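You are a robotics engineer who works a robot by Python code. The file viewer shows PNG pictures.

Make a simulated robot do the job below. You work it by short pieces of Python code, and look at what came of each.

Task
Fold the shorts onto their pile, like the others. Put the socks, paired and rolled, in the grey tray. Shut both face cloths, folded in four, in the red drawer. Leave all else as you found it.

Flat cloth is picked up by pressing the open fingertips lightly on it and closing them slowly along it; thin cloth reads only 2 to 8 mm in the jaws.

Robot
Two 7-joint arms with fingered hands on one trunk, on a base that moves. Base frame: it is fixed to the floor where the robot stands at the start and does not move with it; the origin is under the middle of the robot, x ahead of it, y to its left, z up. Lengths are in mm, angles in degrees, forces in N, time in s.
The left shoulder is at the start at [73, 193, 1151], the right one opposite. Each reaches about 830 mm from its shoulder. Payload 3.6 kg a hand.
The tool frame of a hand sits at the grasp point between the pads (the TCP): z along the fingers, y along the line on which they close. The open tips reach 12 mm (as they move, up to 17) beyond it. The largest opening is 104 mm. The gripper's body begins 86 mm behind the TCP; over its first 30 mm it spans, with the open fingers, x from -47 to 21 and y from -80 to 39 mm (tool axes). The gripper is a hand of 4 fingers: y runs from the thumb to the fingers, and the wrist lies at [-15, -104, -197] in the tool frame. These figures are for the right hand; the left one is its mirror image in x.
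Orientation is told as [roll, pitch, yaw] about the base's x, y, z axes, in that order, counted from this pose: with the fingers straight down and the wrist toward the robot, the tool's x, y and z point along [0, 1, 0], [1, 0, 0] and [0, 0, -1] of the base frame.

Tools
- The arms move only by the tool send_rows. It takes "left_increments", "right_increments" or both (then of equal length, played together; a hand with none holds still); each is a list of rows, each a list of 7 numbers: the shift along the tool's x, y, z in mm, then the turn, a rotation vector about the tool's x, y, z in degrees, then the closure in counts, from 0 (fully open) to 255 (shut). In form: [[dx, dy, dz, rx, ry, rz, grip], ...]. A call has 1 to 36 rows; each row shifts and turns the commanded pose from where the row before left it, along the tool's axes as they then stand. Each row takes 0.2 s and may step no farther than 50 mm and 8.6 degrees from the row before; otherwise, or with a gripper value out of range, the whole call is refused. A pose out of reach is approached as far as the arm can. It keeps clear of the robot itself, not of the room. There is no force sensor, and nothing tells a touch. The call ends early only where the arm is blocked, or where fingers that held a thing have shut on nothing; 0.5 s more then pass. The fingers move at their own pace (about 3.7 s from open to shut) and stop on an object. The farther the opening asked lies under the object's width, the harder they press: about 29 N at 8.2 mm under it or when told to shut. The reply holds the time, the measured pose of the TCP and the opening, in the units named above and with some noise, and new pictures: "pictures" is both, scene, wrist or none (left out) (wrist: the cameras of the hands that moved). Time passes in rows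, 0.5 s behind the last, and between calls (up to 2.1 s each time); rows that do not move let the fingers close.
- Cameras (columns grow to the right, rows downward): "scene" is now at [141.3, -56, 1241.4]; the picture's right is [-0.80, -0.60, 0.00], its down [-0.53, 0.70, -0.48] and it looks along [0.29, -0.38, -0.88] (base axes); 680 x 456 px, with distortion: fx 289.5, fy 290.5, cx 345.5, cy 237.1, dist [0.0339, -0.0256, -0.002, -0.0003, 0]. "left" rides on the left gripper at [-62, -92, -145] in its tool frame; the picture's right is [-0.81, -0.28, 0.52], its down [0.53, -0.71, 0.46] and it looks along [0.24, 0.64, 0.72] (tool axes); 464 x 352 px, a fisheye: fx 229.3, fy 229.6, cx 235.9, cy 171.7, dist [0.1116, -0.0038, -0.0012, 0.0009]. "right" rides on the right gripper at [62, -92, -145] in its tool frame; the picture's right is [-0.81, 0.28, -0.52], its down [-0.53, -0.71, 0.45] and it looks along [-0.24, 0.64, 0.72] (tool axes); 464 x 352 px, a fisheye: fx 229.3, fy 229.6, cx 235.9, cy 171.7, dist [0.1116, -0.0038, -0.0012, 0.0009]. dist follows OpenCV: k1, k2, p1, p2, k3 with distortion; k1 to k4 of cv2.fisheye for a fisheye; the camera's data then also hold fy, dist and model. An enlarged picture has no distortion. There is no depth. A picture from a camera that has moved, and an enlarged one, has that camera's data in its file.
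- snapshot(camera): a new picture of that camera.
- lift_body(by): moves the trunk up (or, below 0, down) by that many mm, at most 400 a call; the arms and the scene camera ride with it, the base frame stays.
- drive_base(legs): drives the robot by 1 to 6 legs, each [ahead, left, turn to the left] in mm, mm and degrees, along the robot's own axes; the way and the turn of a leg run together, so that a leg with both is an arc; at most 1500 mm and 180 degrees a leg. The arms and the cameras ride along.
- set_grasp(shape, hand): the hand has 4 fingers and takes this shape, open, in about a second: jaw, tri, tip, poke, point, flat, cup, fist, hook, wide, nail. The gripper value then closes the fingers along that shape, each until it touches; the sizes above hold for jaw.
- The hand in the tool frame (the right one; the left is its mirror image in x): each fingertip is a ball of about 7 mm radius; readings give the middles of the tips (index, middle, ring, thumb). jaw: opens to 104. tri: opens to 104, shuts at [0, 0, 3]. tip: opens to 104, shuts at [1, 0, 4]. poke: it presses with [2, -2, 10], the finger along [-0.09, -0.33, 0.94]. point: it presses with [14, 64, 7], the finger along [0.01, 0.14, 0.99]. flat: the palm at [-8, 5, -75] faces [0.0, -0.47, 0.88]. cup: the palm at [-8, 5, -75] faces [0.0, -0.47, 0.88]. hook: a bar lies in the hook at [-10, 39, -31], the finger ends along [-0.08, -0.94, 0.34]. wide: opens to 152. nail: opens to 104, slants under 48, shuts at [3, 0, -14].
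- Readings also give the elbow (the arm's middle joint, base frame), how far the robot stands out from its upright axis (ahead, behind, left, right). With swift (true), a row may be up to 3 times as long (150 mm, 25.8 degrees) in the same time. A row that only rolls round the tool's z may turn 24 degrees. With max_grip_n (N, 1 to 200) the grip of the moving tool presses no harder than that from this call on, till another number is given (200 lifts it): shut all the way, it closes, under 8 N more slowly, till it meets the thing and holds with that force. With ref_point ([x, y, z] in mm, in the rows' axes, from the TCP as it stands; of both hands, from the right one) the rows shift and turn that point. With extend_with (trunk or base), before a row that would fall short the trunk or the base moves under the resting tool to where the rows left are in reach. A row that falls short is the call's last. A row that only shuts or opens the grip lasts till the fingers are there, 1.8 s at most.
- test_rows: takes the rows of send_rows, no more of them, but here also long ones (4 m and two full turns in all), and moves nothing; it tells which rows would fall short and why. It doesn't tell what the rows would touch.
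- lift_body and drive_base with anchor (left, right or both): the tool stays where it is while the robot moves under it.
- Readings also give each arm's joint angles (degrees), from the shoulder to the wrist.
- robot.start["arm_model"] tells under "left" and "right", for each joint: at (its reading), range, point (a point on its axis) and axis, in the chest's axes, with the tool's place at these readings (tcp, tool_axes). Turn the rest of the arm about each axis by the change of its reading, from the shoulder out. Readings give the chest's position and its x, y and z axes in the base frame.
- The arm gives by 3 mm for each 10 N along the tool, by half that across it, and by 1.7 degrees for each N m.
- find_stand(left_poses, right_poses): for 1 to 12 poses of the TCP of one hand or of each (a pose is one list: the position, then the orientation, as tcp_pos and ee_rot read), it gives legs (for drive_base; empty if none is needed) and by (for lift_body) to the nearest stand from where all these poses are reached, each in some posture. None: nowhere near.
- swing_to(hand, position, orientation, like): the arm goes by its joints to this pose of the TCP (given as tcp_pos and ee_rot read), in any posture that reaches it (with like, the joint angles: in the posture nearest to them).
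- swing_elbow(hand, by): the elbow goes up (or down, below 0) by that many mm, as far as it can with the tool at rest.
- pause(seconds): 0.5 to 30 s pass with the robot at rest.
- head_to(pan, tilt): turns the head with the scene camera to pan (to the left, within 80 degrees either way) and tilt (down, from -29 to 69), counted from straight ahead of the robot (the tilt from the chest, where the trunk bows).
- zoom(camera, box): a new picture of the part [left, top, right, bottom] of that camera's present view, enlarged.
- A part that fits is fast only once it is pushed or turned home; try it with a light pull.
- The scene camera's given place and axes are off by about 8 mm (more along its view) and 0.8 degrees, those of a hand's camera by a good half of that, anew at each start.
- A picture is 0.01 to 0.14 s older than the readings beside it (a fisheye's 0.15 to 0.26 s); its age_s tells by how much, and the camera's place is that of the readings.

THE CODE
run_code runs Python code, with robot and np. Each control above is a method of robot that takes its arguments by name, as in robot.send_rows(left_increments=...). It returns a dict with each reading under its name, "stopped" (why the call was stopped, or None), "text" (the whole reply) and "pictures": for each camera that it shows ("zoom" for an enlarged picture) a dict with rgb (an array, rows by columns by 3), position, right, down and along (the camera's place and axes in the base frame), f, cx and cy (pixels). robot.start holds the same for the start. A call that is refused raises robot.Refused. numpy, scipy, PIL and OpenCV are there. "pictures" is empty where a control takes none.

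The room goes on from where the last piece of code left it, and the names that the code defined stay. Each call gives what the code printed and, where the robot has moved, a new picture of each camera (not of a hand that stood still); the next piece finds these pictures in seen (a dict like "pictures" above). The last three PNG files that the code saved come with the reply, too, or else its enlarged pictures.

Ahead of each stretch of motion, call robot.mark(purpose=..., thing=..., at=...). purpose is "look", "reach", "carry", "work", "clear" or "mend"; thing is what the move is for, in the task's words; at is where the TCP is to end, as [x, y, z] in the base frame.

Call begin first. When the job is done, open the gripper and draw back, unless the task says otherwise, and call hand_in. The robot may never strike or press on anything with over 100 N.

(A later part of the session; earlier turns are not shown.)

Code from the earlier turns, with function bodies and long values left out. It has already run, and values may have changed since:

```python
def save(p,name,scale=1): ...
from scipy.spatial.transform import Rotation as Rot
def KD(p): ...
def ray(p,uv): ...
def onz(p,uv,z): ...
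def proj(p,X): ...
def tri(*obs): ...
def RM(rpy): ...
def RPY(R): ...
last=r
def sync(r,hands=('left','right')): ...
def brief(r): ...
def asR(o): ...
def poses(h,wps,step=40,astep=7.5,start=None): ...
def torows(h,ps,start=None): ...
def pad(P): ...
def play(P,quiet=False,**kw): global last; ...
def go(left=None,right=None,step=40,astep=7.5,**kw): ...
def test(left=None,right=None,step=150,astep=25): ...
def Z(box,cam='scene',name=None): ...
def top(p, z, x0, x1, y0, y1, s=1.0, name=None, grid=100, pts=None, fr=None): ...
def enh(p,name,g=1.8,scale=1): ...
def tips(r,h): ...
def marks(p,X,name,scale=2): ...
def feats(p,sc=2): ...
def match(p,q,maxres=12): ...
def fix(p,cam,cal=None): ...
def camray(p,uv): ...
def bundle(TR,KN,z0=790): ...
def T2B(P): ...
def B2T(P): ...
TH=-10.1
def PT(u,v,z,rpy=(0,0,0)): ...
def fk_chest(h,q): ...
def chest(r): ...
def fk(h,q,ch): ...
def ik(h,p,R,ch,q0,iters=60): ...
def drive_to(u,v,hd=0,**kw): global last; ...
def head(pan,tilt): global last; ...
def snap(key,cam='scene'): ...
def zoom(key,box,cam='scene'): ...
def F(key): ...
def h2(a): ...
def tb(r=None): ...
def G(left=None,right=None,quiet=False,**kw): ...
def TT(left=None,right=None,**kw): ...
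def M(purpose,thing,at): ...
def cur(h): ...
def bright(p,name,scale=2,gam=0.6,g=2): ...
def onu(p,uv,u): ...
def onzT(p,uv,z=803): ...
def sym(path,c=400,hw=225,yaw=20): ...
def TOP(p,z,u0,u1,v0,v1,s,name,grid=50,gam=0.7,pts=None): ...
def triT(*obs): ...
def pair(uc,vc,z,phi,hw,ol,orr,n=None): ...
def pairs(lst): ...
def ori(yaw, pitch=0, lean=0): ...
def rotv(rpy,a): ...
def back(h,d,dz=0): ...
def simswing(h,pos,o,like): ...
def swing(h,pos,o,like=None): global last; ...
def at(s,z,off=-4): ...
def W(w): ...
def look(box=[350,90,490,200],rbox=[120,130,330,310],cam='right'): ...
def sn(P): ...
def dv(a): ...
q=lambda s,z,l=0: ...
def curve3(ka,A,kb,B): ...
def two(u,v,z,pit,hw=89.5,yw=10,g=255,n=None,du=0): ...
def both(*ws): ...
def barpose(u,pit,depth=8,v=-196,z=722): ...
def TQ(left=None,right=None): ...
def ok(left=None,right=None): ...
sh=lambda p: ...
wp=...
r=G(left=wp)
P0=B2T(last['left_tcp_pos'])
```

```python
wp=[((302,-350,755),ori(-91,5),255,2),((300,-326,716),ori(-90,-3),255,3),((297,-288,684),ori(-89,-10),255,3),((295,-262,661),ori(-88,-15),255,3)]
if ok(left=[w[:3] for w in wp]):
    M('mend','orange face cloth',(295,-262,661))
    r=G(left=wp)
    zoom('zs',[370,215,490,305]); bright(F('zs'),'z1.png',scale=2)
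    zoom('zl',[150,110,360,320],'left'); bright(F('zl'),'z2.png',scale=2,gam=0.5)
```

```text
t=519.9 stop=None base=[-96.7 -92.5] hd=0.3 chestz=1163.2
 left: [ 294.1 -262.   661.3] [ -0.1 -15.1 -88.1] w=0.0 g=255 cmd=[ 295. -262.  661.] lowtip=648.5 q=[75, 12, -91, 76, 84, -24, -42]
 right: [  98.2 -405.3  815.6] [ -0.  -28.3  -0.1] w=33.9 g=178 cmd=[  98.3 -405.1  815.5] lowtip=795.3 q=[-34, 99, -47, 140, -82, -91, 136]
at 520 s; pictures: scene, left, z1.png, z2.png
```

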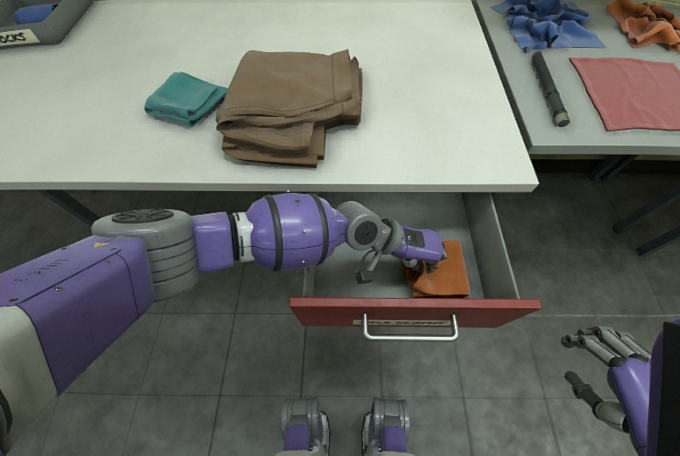

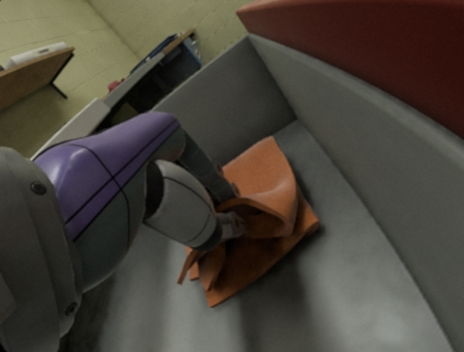

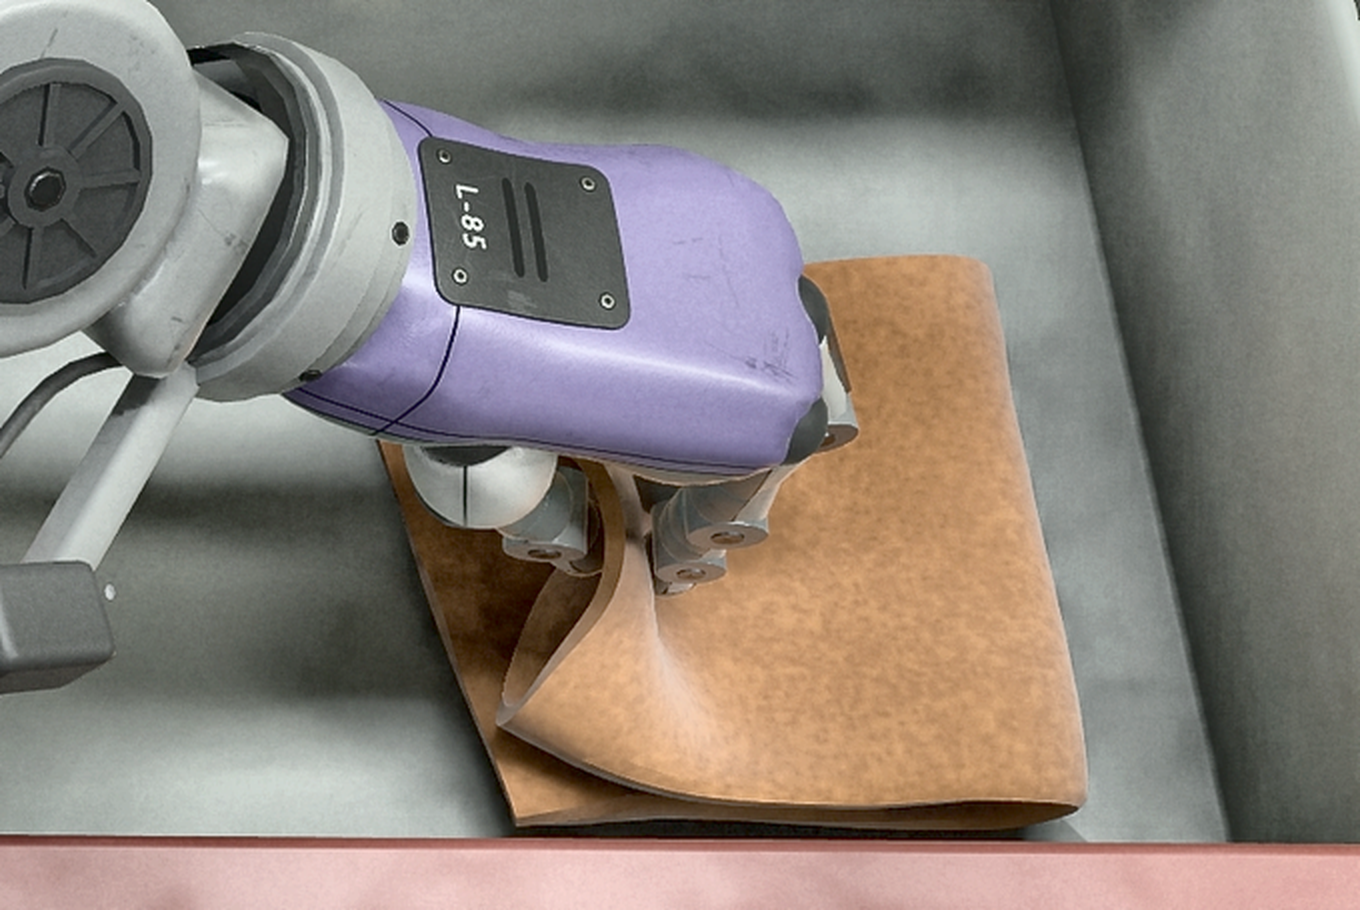

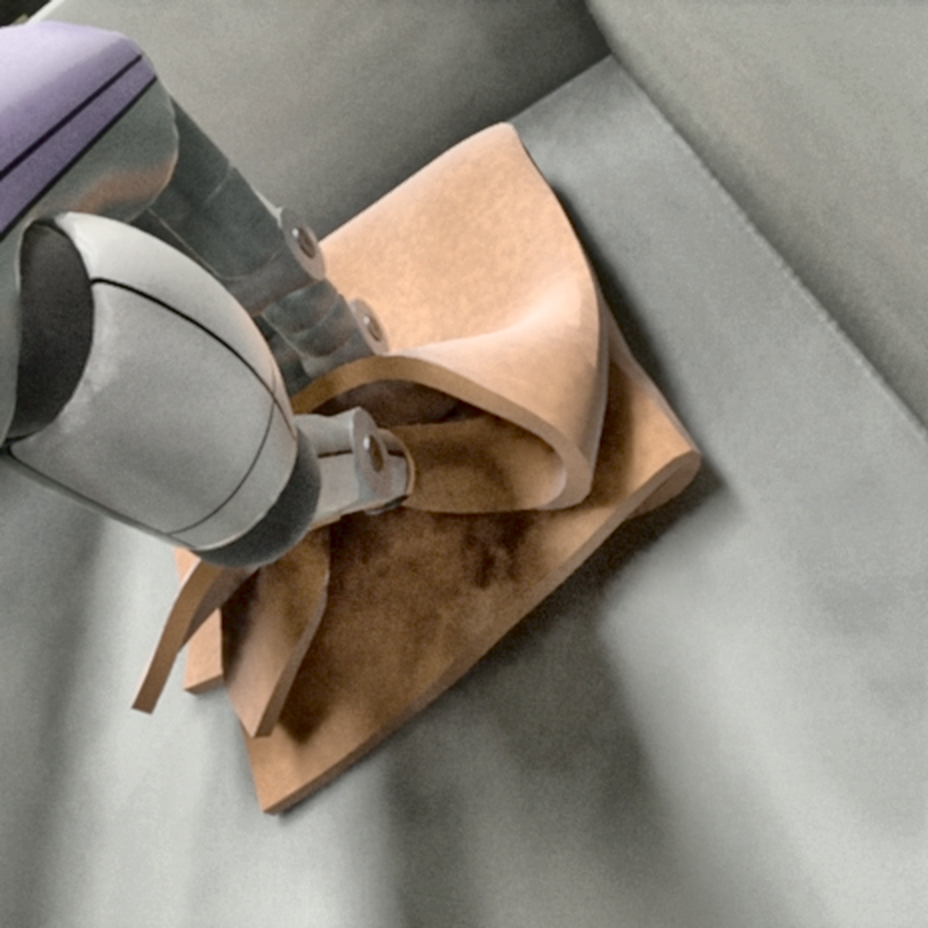

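```python
M('clear','orange face cloth',(305,-200,860))
r=G(left=[((295,-254,661),ori(-88,-15),160,4),((295,-244,664),ori(-88,-15),160,4),((296,-228,700),ori(-88,-12),160,2),((305,-200,860),ori(-80,-8),160,5)])
zoom('zs',[380,225,480,305]); bright(F('zs'),'z1.png',scale=2)
zoom('zl',[200,170,380,350],'left'); bright(F('zl'),'z2.png',scale=2,gam=0.5)
TOP(F('zs'),645,220,400,-400,-190,4,'z3.png',grid=20)
```

```text
t=523.6 stop=None base=[-96.7 -92.5] hd=0.3 chestz=1163.1
 left: [ 305.  -200.1  860.7] [ -0.2  -7.8 -79.9] w=40.0 g=160 cmd=[ 305. -200.  860.] lowtip=847.0 q=[92, 27, -81, 113, 64, -51, 4]
 right: [  98.2 -405.3  815.6] [  0.  -28.3  -0.2] w=33.9 g=178 cmd=[  98.3 -405.1  815.5] lowtip=795.3 q=[-34, 99, -47, 140, -82, -91, 136]
at 524 s; pictures: scene, left, z1.png, z2.png, z3.png
```

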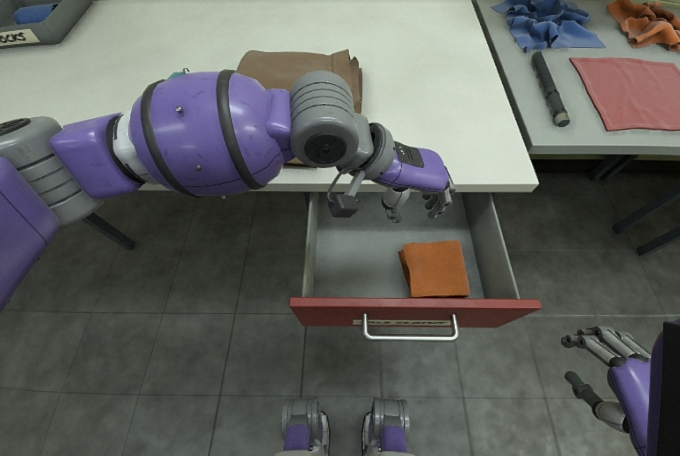

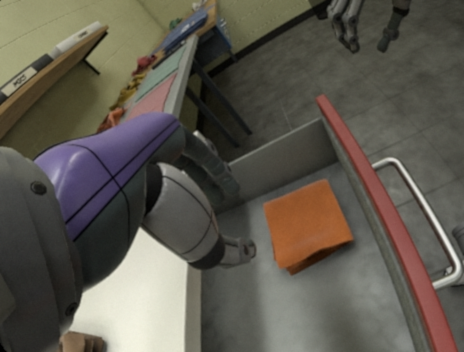

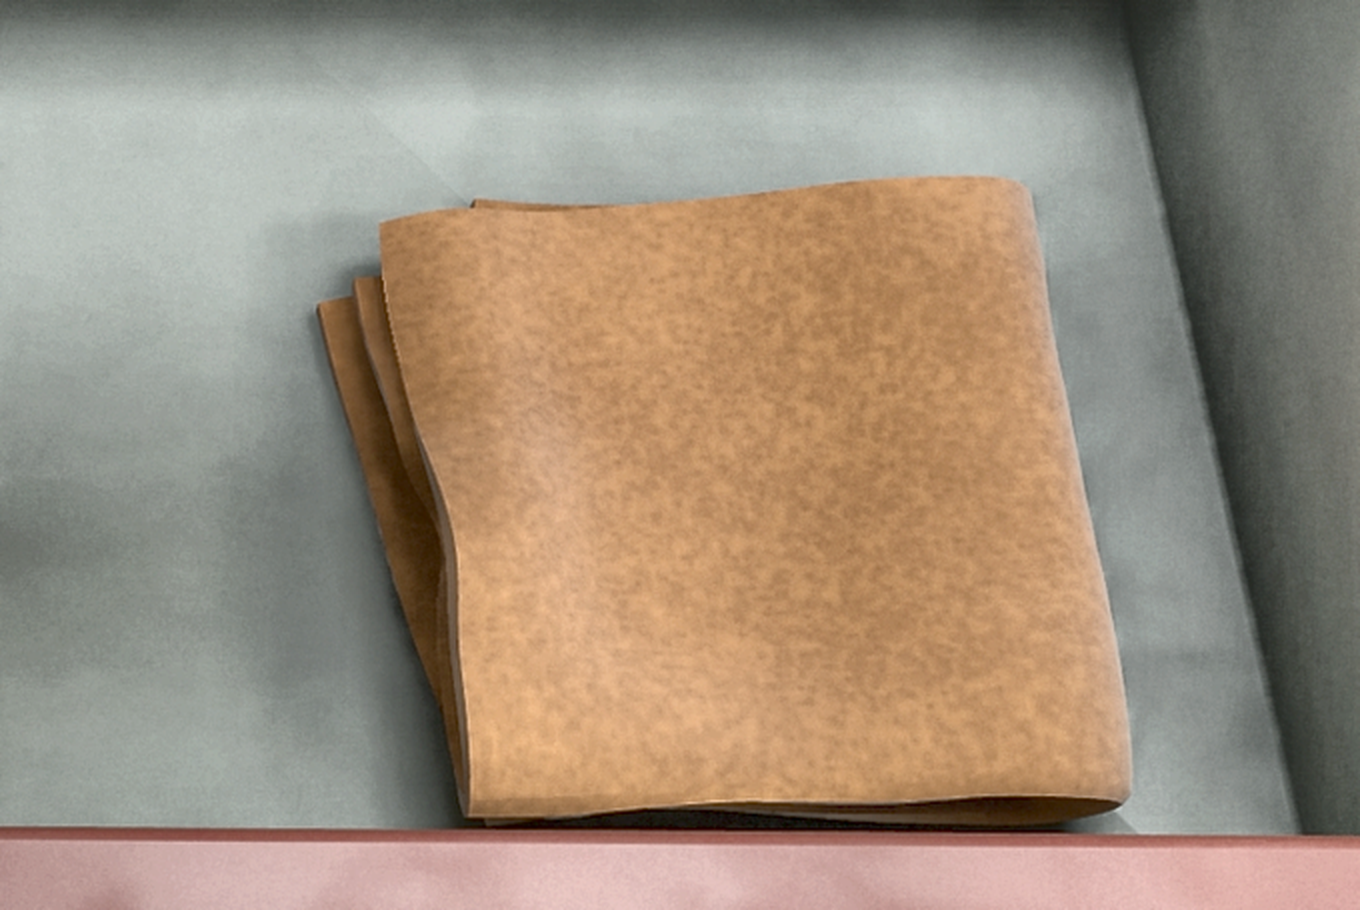

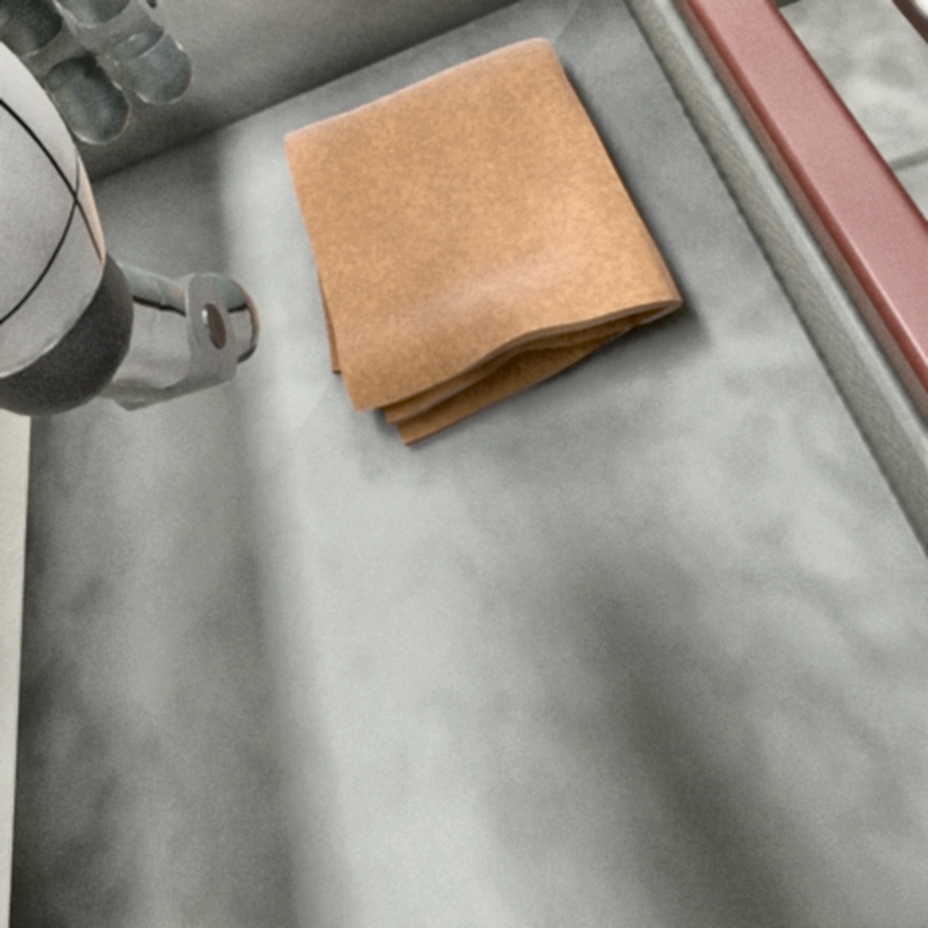

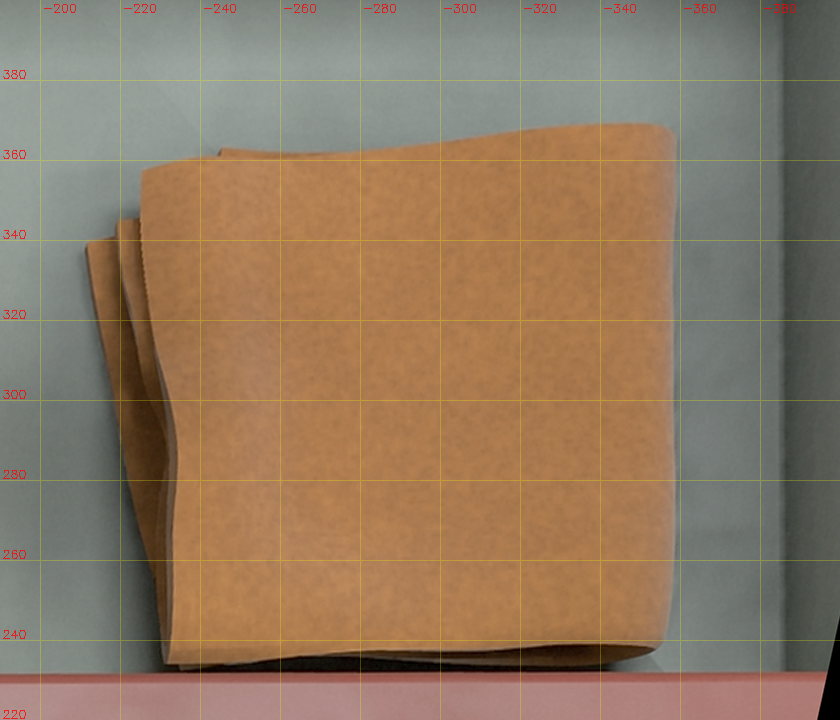

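```python
wp=[((380,60,950),ori(-48,-12),152,7),((510,250,935),ori(-25,-16),152,5),((572,292,872),ori(-19,-17),152,3)]
if ok(left=[w[:3] for w in wp]):
    M('reach','teal face cloth',(585,288,819))
    r=G(left=wp)
    snap('a')
    zoom('zs',[125,55,245,140]); bright(F('zs'),'z1.png',scale=2)
    zoom('zl',[150,150,350,350],'left'); bright(F('zl'),'z2.png',scale=2,gam=0.5)
```

```text
t=527.1 stop=None base=[-96.8 -92.5] hd=0.3 chestz=1163.4
 left: [571.8 292.1 871.8] [ -0.2 -16.9 -19. ] w=41.8 g=152 cmd=[572. 292. 872.] lowtip=852.8 q=[90, 58, -66, 65, 100, -32, -28]
 right: [  98.  -405.2  815.7] [ -0.  -28.3  -0.1] w=33.9 g=178 cmd=[  98.3 -405.1  815.5] lowtip=795.4 q=[-34, 99, -47, 140, -82, -91, 136]
at 527 s; pictures: scene, left, z1.png, z2.png
```

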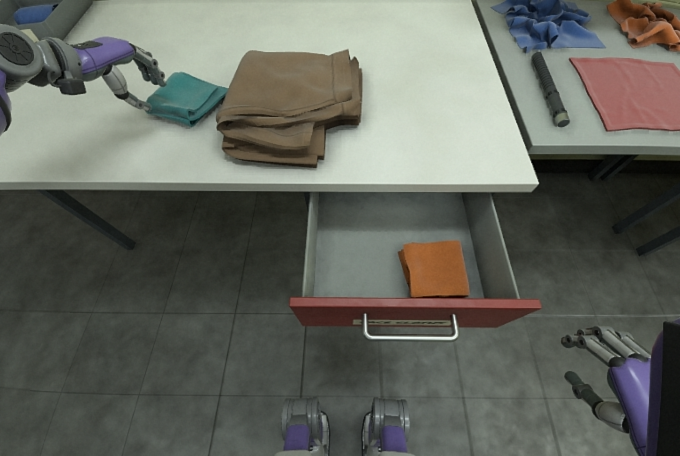

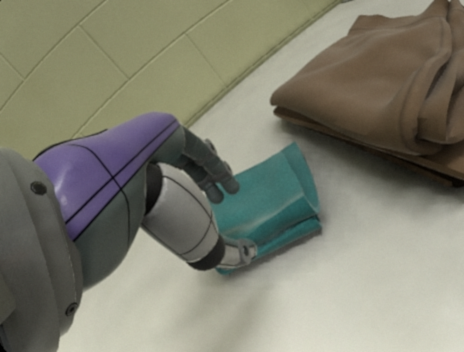

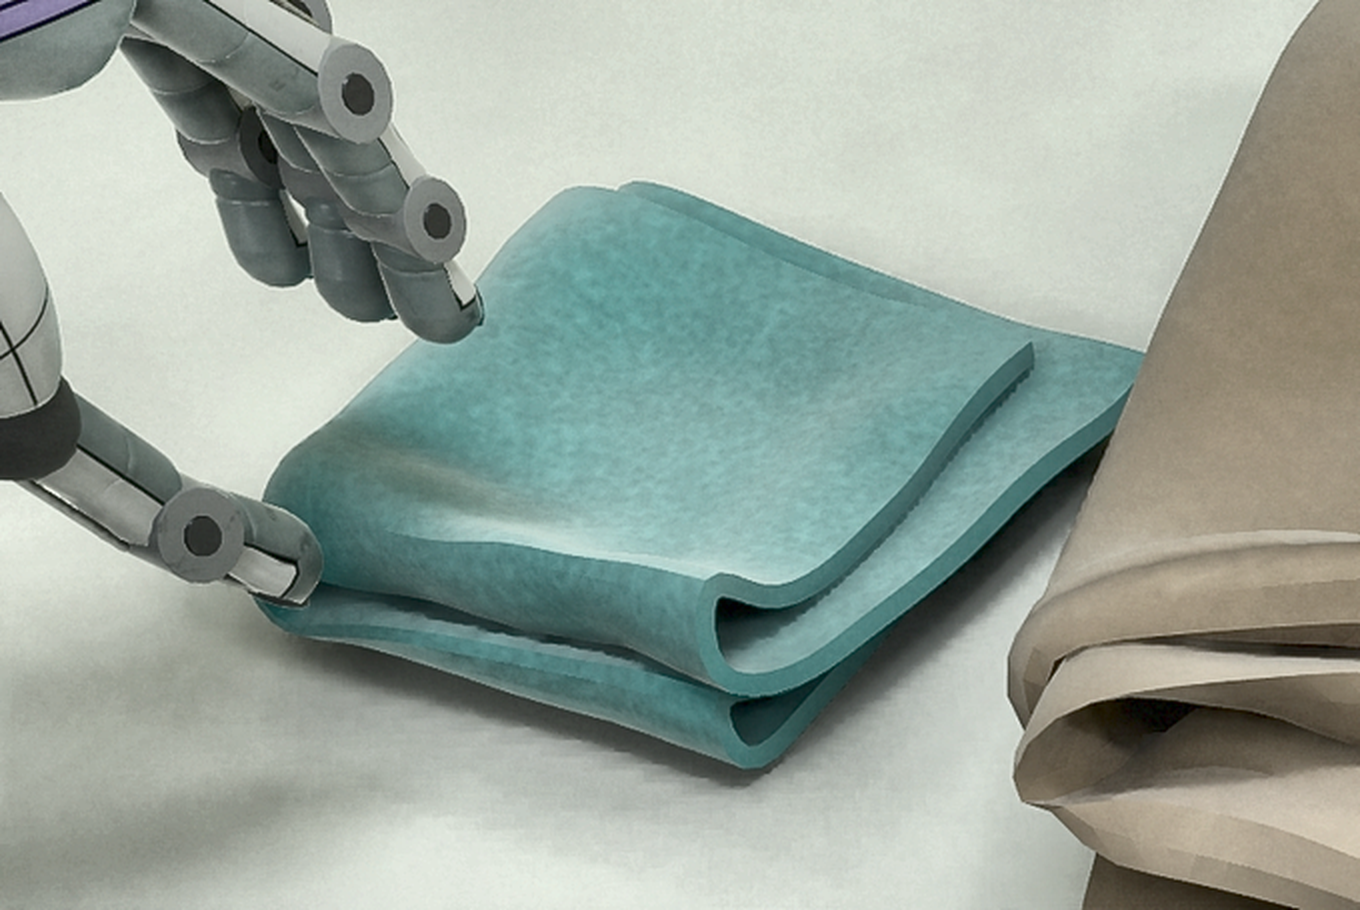

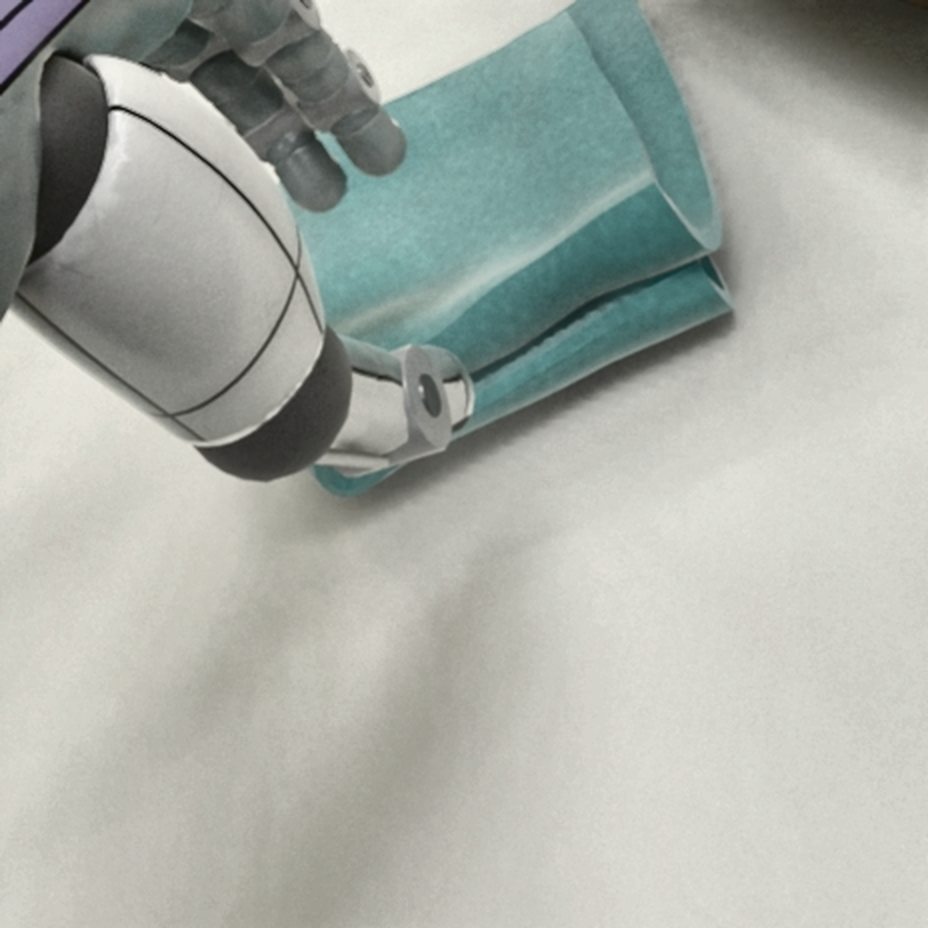

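```python
for nm,a,b in [('bottom loop end',(750,768),(731,311)),('top loop low',(735,693),(712,250)),('top loop high',(718,575),(652,180)),('outer far',(1031,342),(568,12)),('closed corner',(285,630),(350,494))]:
    print(nm); triT(('zs',h2(a)),('zl',h2(b)))
curve3('zs',[(400,655),(480,682),(560,706),(650,735)],'zl',[(350,494),(400,465),(470,432),(550,393),(630,353),(731,311)])
print(last['left_fingertips'])
```

```text
bottom loop end
[558.2 244.  800.2] [0.9, 0.9]
top loop low
[559.8 238.9 817.8] [0.4, 0.4]
top loop high
[572.4 237.4 834.6] [0.7, 0.7]
outer far
[665.1 202.5 819.1] [0.1, 0.1]
closed corner
[594.9 347.6 803.6] [0.0, 0.0]
(400, 655) [556.5 297.1 829.8] 0.0
(480, 682) [559.5 287.3 821. ] 0.0
(560, 706) [539.6 259.9 832.5] 0.0
(650, 735) [570.2 267.9 798.8] 0.8
[[-6.0, 28.2, 4.2], [10.7, 28.1, 3.9], [28.6, 29.1, -0.3], [0.2, -28.9, 3.8]]
at 527 s; pictures: none, as the robot has not moved
```

```python
n_=np.array([np.cos(np.radians(-19)),np.sin(np.radians(-19)),0])
p0=np.array([589,290.5,820.0]); p1=p0+14*n_+[0,0,-4]
wp=[(tuple(p0+[-3,1,22]),ori(-19,-17),145,2),(tuple(p0),ori(-19,-17),145,3),(tuple(p1),ori(-19,-20),255,8),(None,None,255,1)]
if ok(left=[w[:3] for w in wp[:3]]):
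    M('reach','teal face cloth',p1)
    r=G(left=wp); print(r['left_fingertips'])
    zoom('zs',[125,55,245,140]); bright(F('zs'),'z1.png',scale=2)
    zoom('zl',[150,130,350,330],'left'); bright(F('zl'),'z2.png',scale=2,gam=0.5)
```

```text
t=530.3 stop=None base=[-96.7 -92.5] hd=0.3 chestz=1163.4
 left: [603.1 285.6 821. ] [ -0.1 -20.3 -18.9] w=7.8 g=255 cmd=[602.2 285.9 816. ] lowtip=803.8 q=[84, 47, -57, 48, 109, -30, -48]
 right: [  97.7 -405.5  815.5] [  0.  -28.3  -0.2] w=33.9 g=178 cmd=[  98.3 -405.1  815.5] lowtip=795.2 q=[-34, 99, -47, 140, -82, -91, 136]
[[-6.6, 7.8, 5.5], [10.8, 8.5, 5.7], [28.5, 1.9, 1.5], [-0.1, -19.5, 3.7]]
at 531 s; pictures: scene, left, z1.png, z2.png
```

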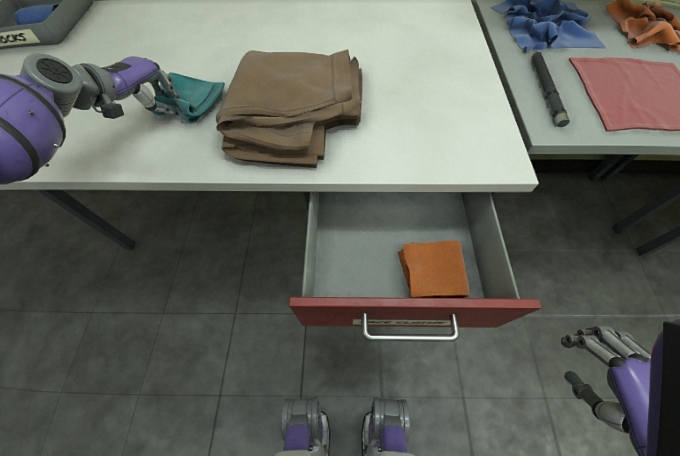

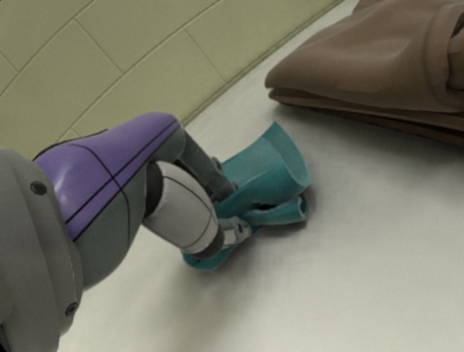

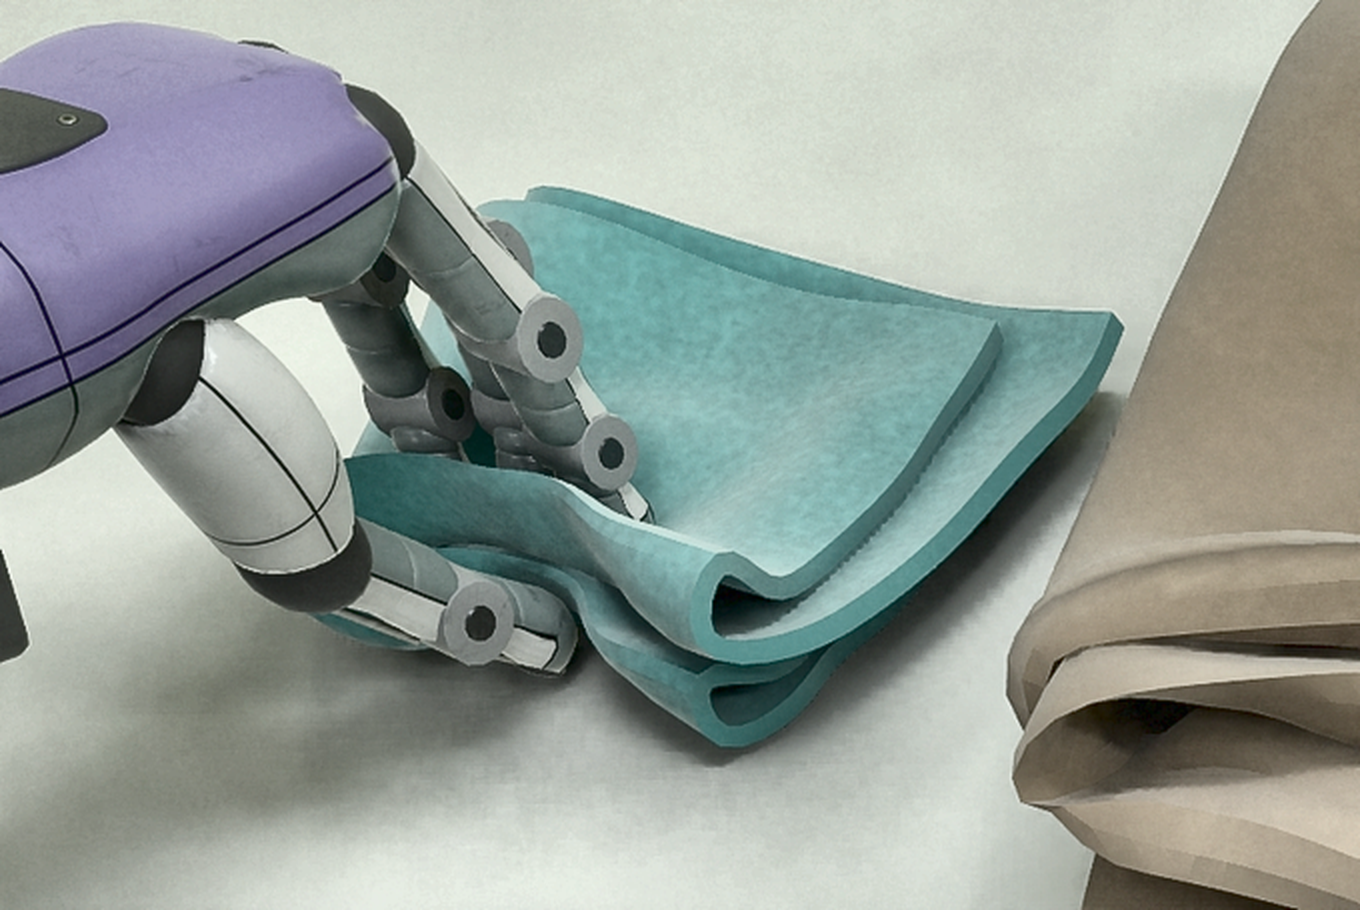

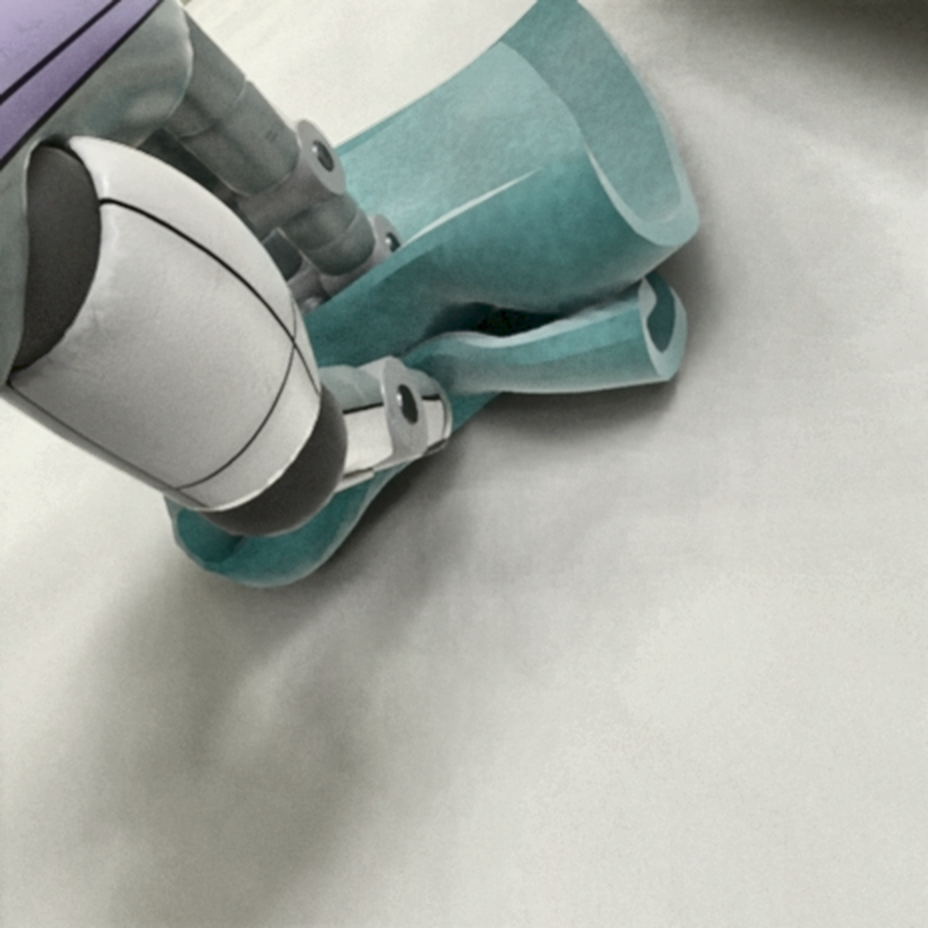

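```python
wp=[((606,286,845),ori(-19,-20),255,2),((612,290,900),ori(-19,-20),255,3),((590,295,975),ori(-19,-16),255,3),((520,250,1020),ori(-19,-12),255,3)]
if ok(left=[w[:3] for w in wp]):
    M('carry','teal face cloth',(520,250,1020))
    r=G(left=wp); print(r['left_fingertips'])
    snap('a')
    zoom('zs',[60,0,260,150]); bright(F('zs'),'z1.png',scale=2)
    zoom('zl',[140,140,352,352],'left'); bright(F('zl'),'z2.png',scale=2,gam=0.5)
```

```text
t=533.8 stop=None base=[-96.7 -92.6] hd=0.3 chestz=1163.5
 left: [ 519.5  250.  1020.6] [  0.3 -12.2 -18.7] w=0.0 g=255 cmd=[ 520.  250. 1020.] lowtip=1007.2 q=[109, 69, -69, 90, 84, -52, 2]
 right: [  98.1 -405.3  815.6] [  0.  -28.3  -0.2] w=33.9 g=178 cmd=[  98.3 -405.1  815.5] lowtip=795.3 q=[-34, 98, -47, 140, -82, -91, 136]
[[-7.7, 5.4, 4.6], [10.4, 3.6, 4.9], [26.6, -2.5, -0.9], [-2.4, -15.1, 3.3]]
at 535 s; pictures: scene, left, z1.png, z2.png
```

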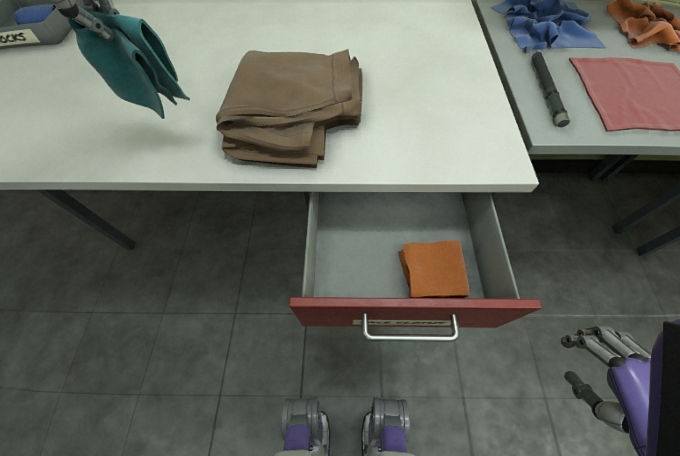

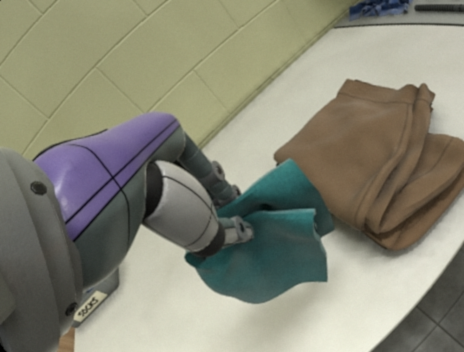

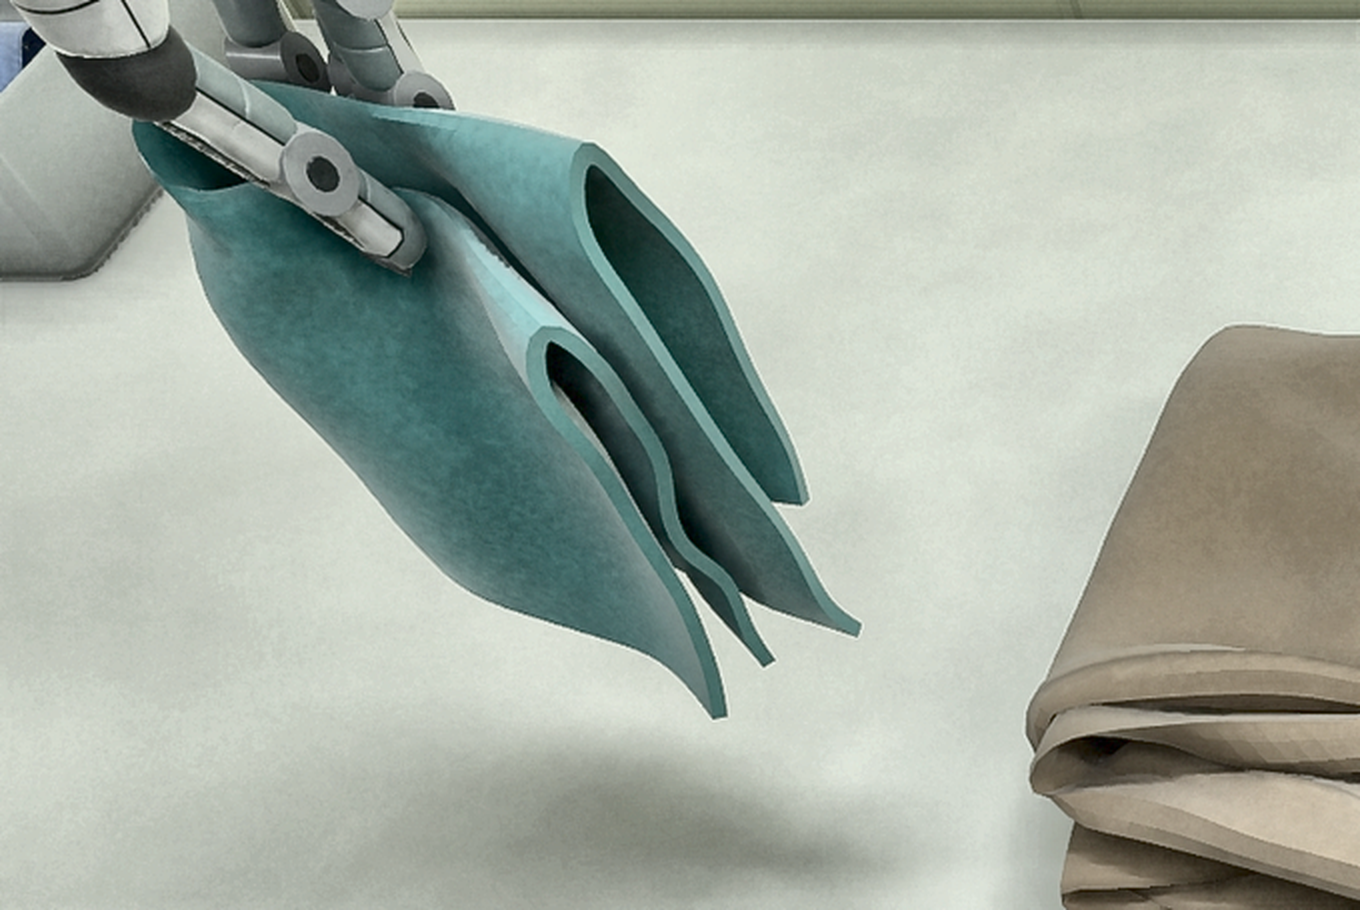

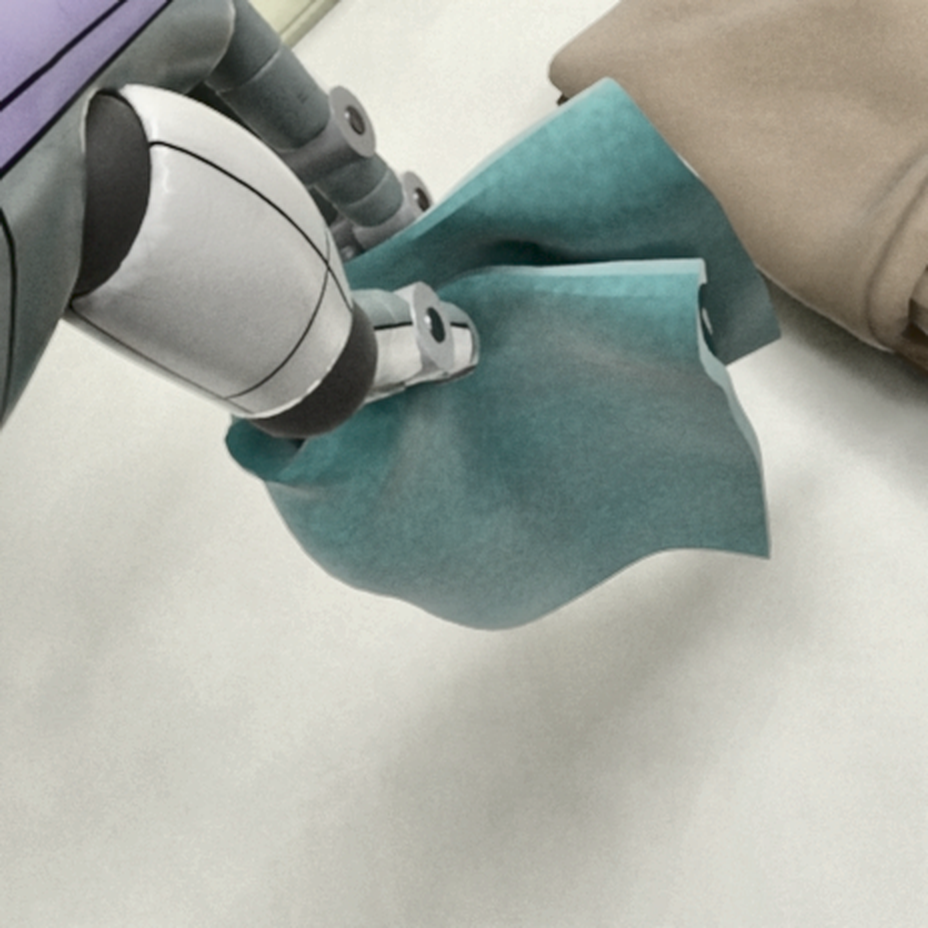

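```python
P0=B2T(last['left_tcp_pos'])
Rl=Rot.from_euler('z',-TH,degrees=True).as_matrix()@RM(last['left_ee_rot'])
Rz=Rot.from_euler('z',18.7,degrees=True).as_matrix()
for nm,a,b in [('L1 corner',(718,716),(769,556)),('L3 corner',(858,632),(779,337)),('bottom loop',(548,328),(704,265)),('top loop',(590,143),(608,80)),('nose low',(460,587),(495,630)),('nose top',(135,130),(225,438))]:
    X=triT(('zs',h2(a)),('zl',h2(b)))
    print('   ',nm,'fwd/left/up',Rz@(X-P0),'tool',Rl.T@(X-P0))
```

```text
[484.3 236.4 887.2] [2.8, 2.8]
    L1 corner fwd/left/up [ -29.1  -24.1 -133.4] tool [-24.8 -56.6 124.1]
[513.5 192.1 899.5] [3.3, 3.3]
    L3 corner fwd/left/up [  12.9  -56.8 -121.1] tool [-57.4 -13.  120.8]
[ 478.2  205.9 1007.8] [0.9, 0.9]
    bottom loop fwd/left/up [-25.  -55.  -12.8] tool [-55.  -27.1   6.9]
[ 508.2  191.3 1031.9] [0.1, 0.1]
    top loop fwd/left/up [  8.1 -59.2  11.3] tool [-59.2  10.3  -9.6]
[510.8 307.5 911.7] [2.1, 2.1]
    nose low fwd/left/up [ -26.7   51.7 -108.9] tool [ 51.1 -49.1 101.1]
[ 508.9  296.1 1034.7] [0.7, 0.7]
    nose top fwd/left/up [-24.8  40.2  14.1] tool [ 40.3 -21.3 -18.8]
at 535 s; pictures: none, as the robot has not moved
```

```python
wp=[((420,170,1025),ori(-40,-8),255,4),((315,-40,960),ori(-80,-2),255,7),((305,-88,895),ori(-90,2),255,3),((305,-82,790),ori(-90,4),255,4)]
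if ok(left=[w[:3] for w in wp]):
    M('carry','teal face cloth',(305,-190,656))
    r=G(left=wp); print(r['left_fingertips'])
    zoom('zs',[290,170,480,305]); bright(F('zs'),'z1.png',scale=2)
    zoom('zl',[140,140,352,352],'left'); bright(F('zl'),'z2.png',scale=2,gam=0.5)
```

```text
t=540.6 stop=None base=[-96.7 -92.5] hd=0.3 chestz=1164.0
 left: [304.2 -82.1 790.6] [  0.1   3.8 -90. ] w=0.0 g=255 cmd=[305. -82. 790.] lowtip=778.2 q=[92, 39, -87, 111, 77, -53, -22]
 right: [  98.2 -405.3  815.7] [  0.  -28.3  -0.2] w=33.9 g=178 cmd=[  98.3 -405.1  815.5] lowtip=795.4 q=[-34, 98, -47, 140, -82, -91, 136]
[[-6.6, 4.0, 5.1], [12.2, 0.3, 3.7], [26.2, -6.4, -3.8], [-7.0, -13.8, 3.0]]
at 541 s; pictures: scene, left, z1.png, z2.png
```

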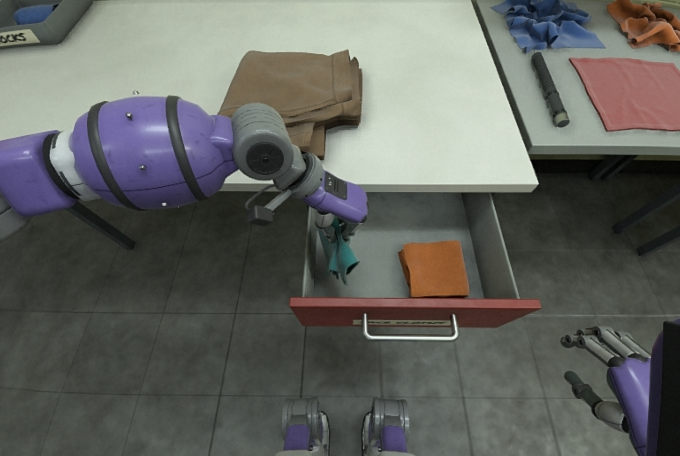

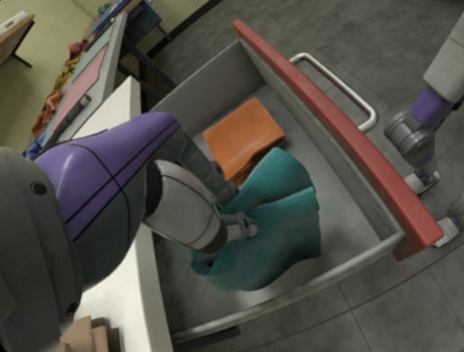

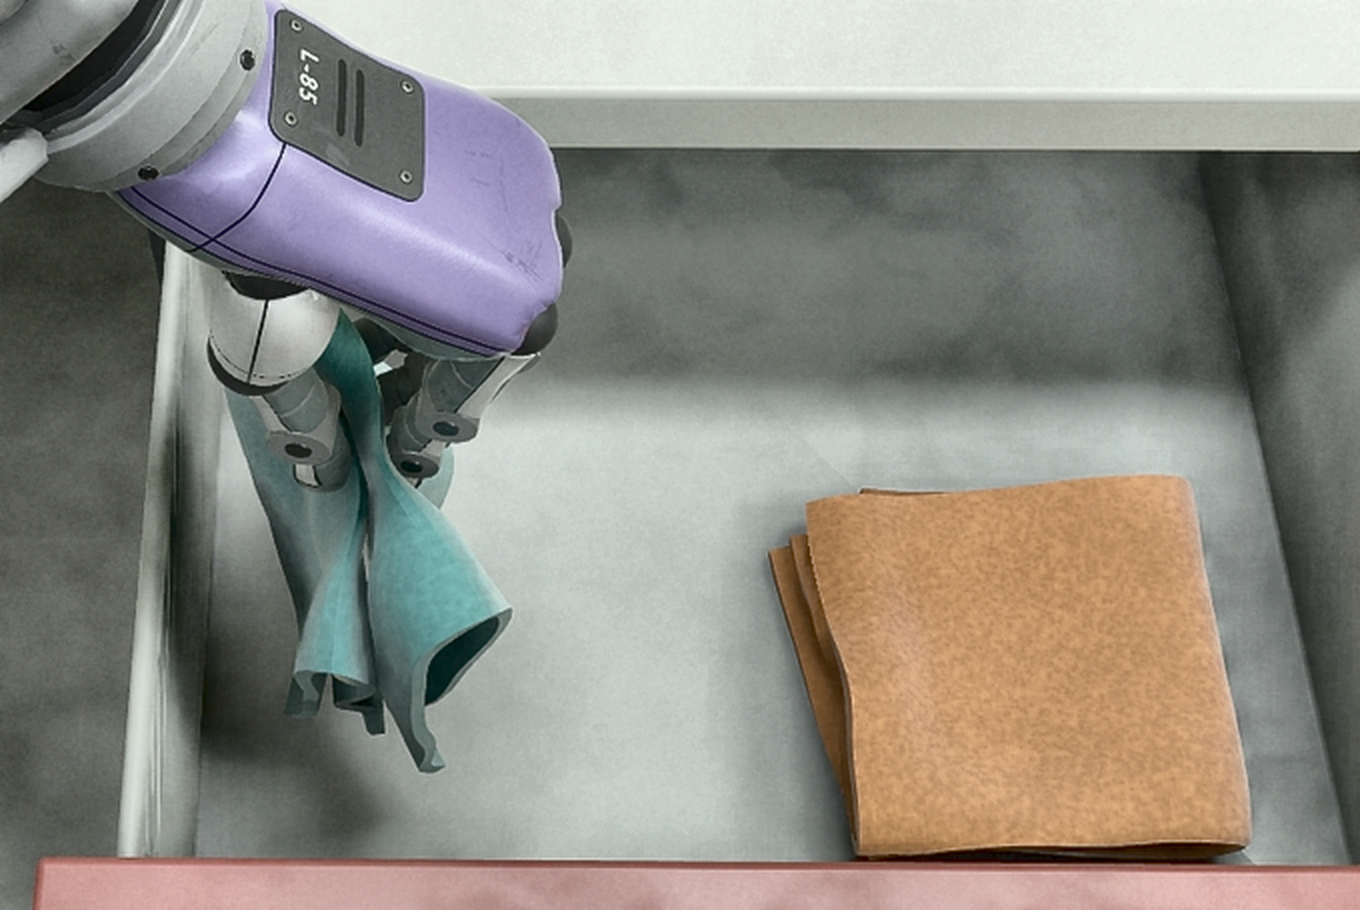

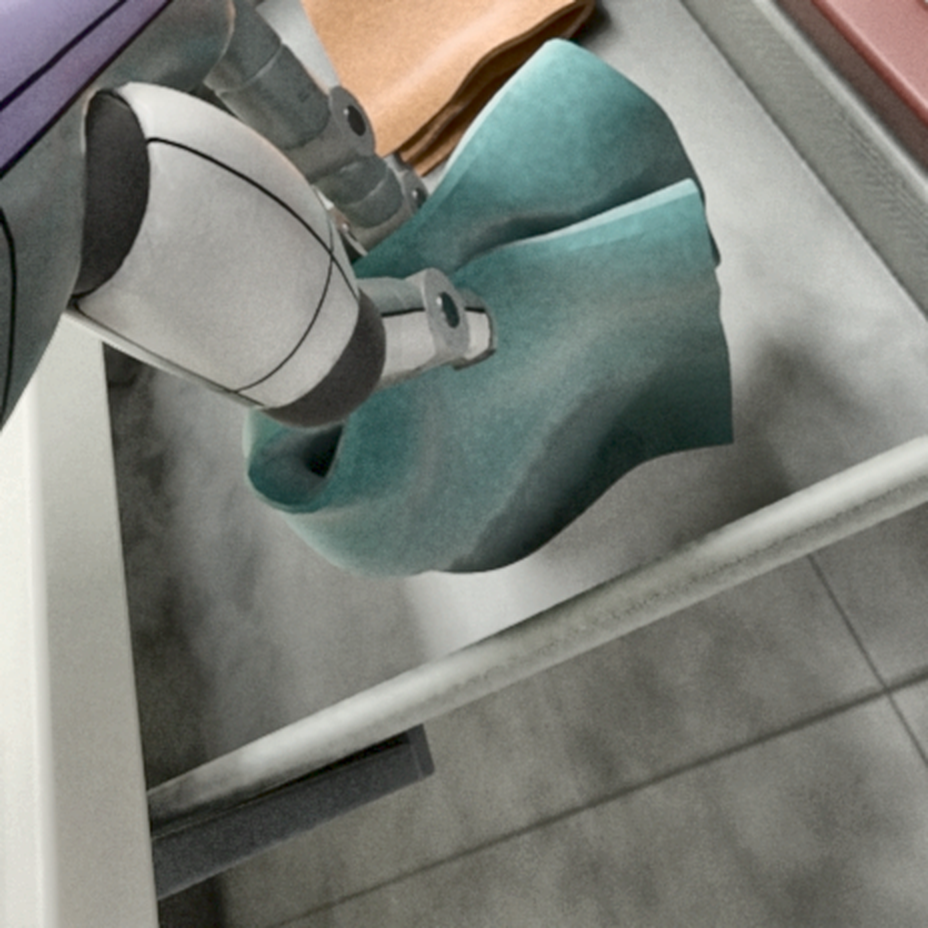

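```python
wp=[((305,-84,766),ori(-92,9),255,2),((305,-125,740),ori(-94,16),255,3),((305,-168,713),ori(-94,18),255,3),((305,-192,680),ori(-94,12),255,2),((305,-192,660),ori(-93,8),255,2)]
if ok(left=[w[:3] for w in wp]):
    r=G(left=wp); print(r['left_fingertips'])
    zoom('zs',[300,200,460,305]); bright(F('zs'),'z1.png',scale=2)
    zoom('zl',[150,140,362,352],'left'); bright(F('zl'),'z2.png',scale=2,gam=0.5)
```

```text
t=544.7 stop=None base=[-96.7 -92.6] hd=0.3 chestz=1164.6
 left: [ 304.  -192.   661.3] [ -0.2   8.2 -93. ] w=0.0 g=255 cmd=[ 305. -192.  660.] lowtip=648.7 q=[82, 12, -93, 79, 68, -47, -26]
 right: [  98.2 -405.4  815.6] [ -0.  -28.3  -0.1] w=33.9 g=178 cmd=[  98.3 -405.1  815.5] lowtip=795.3 q=[-34, 98, -47, 140, -82, -90, 136]
[[-6.6, 4.0, 5.1], [12.2, -0.7, 4.3], [26.2, -6.4, -3.8], [-7.0, -13.8, 3.0]]
at 545 s; pictures: scene, left, z1.png, z2.png
```

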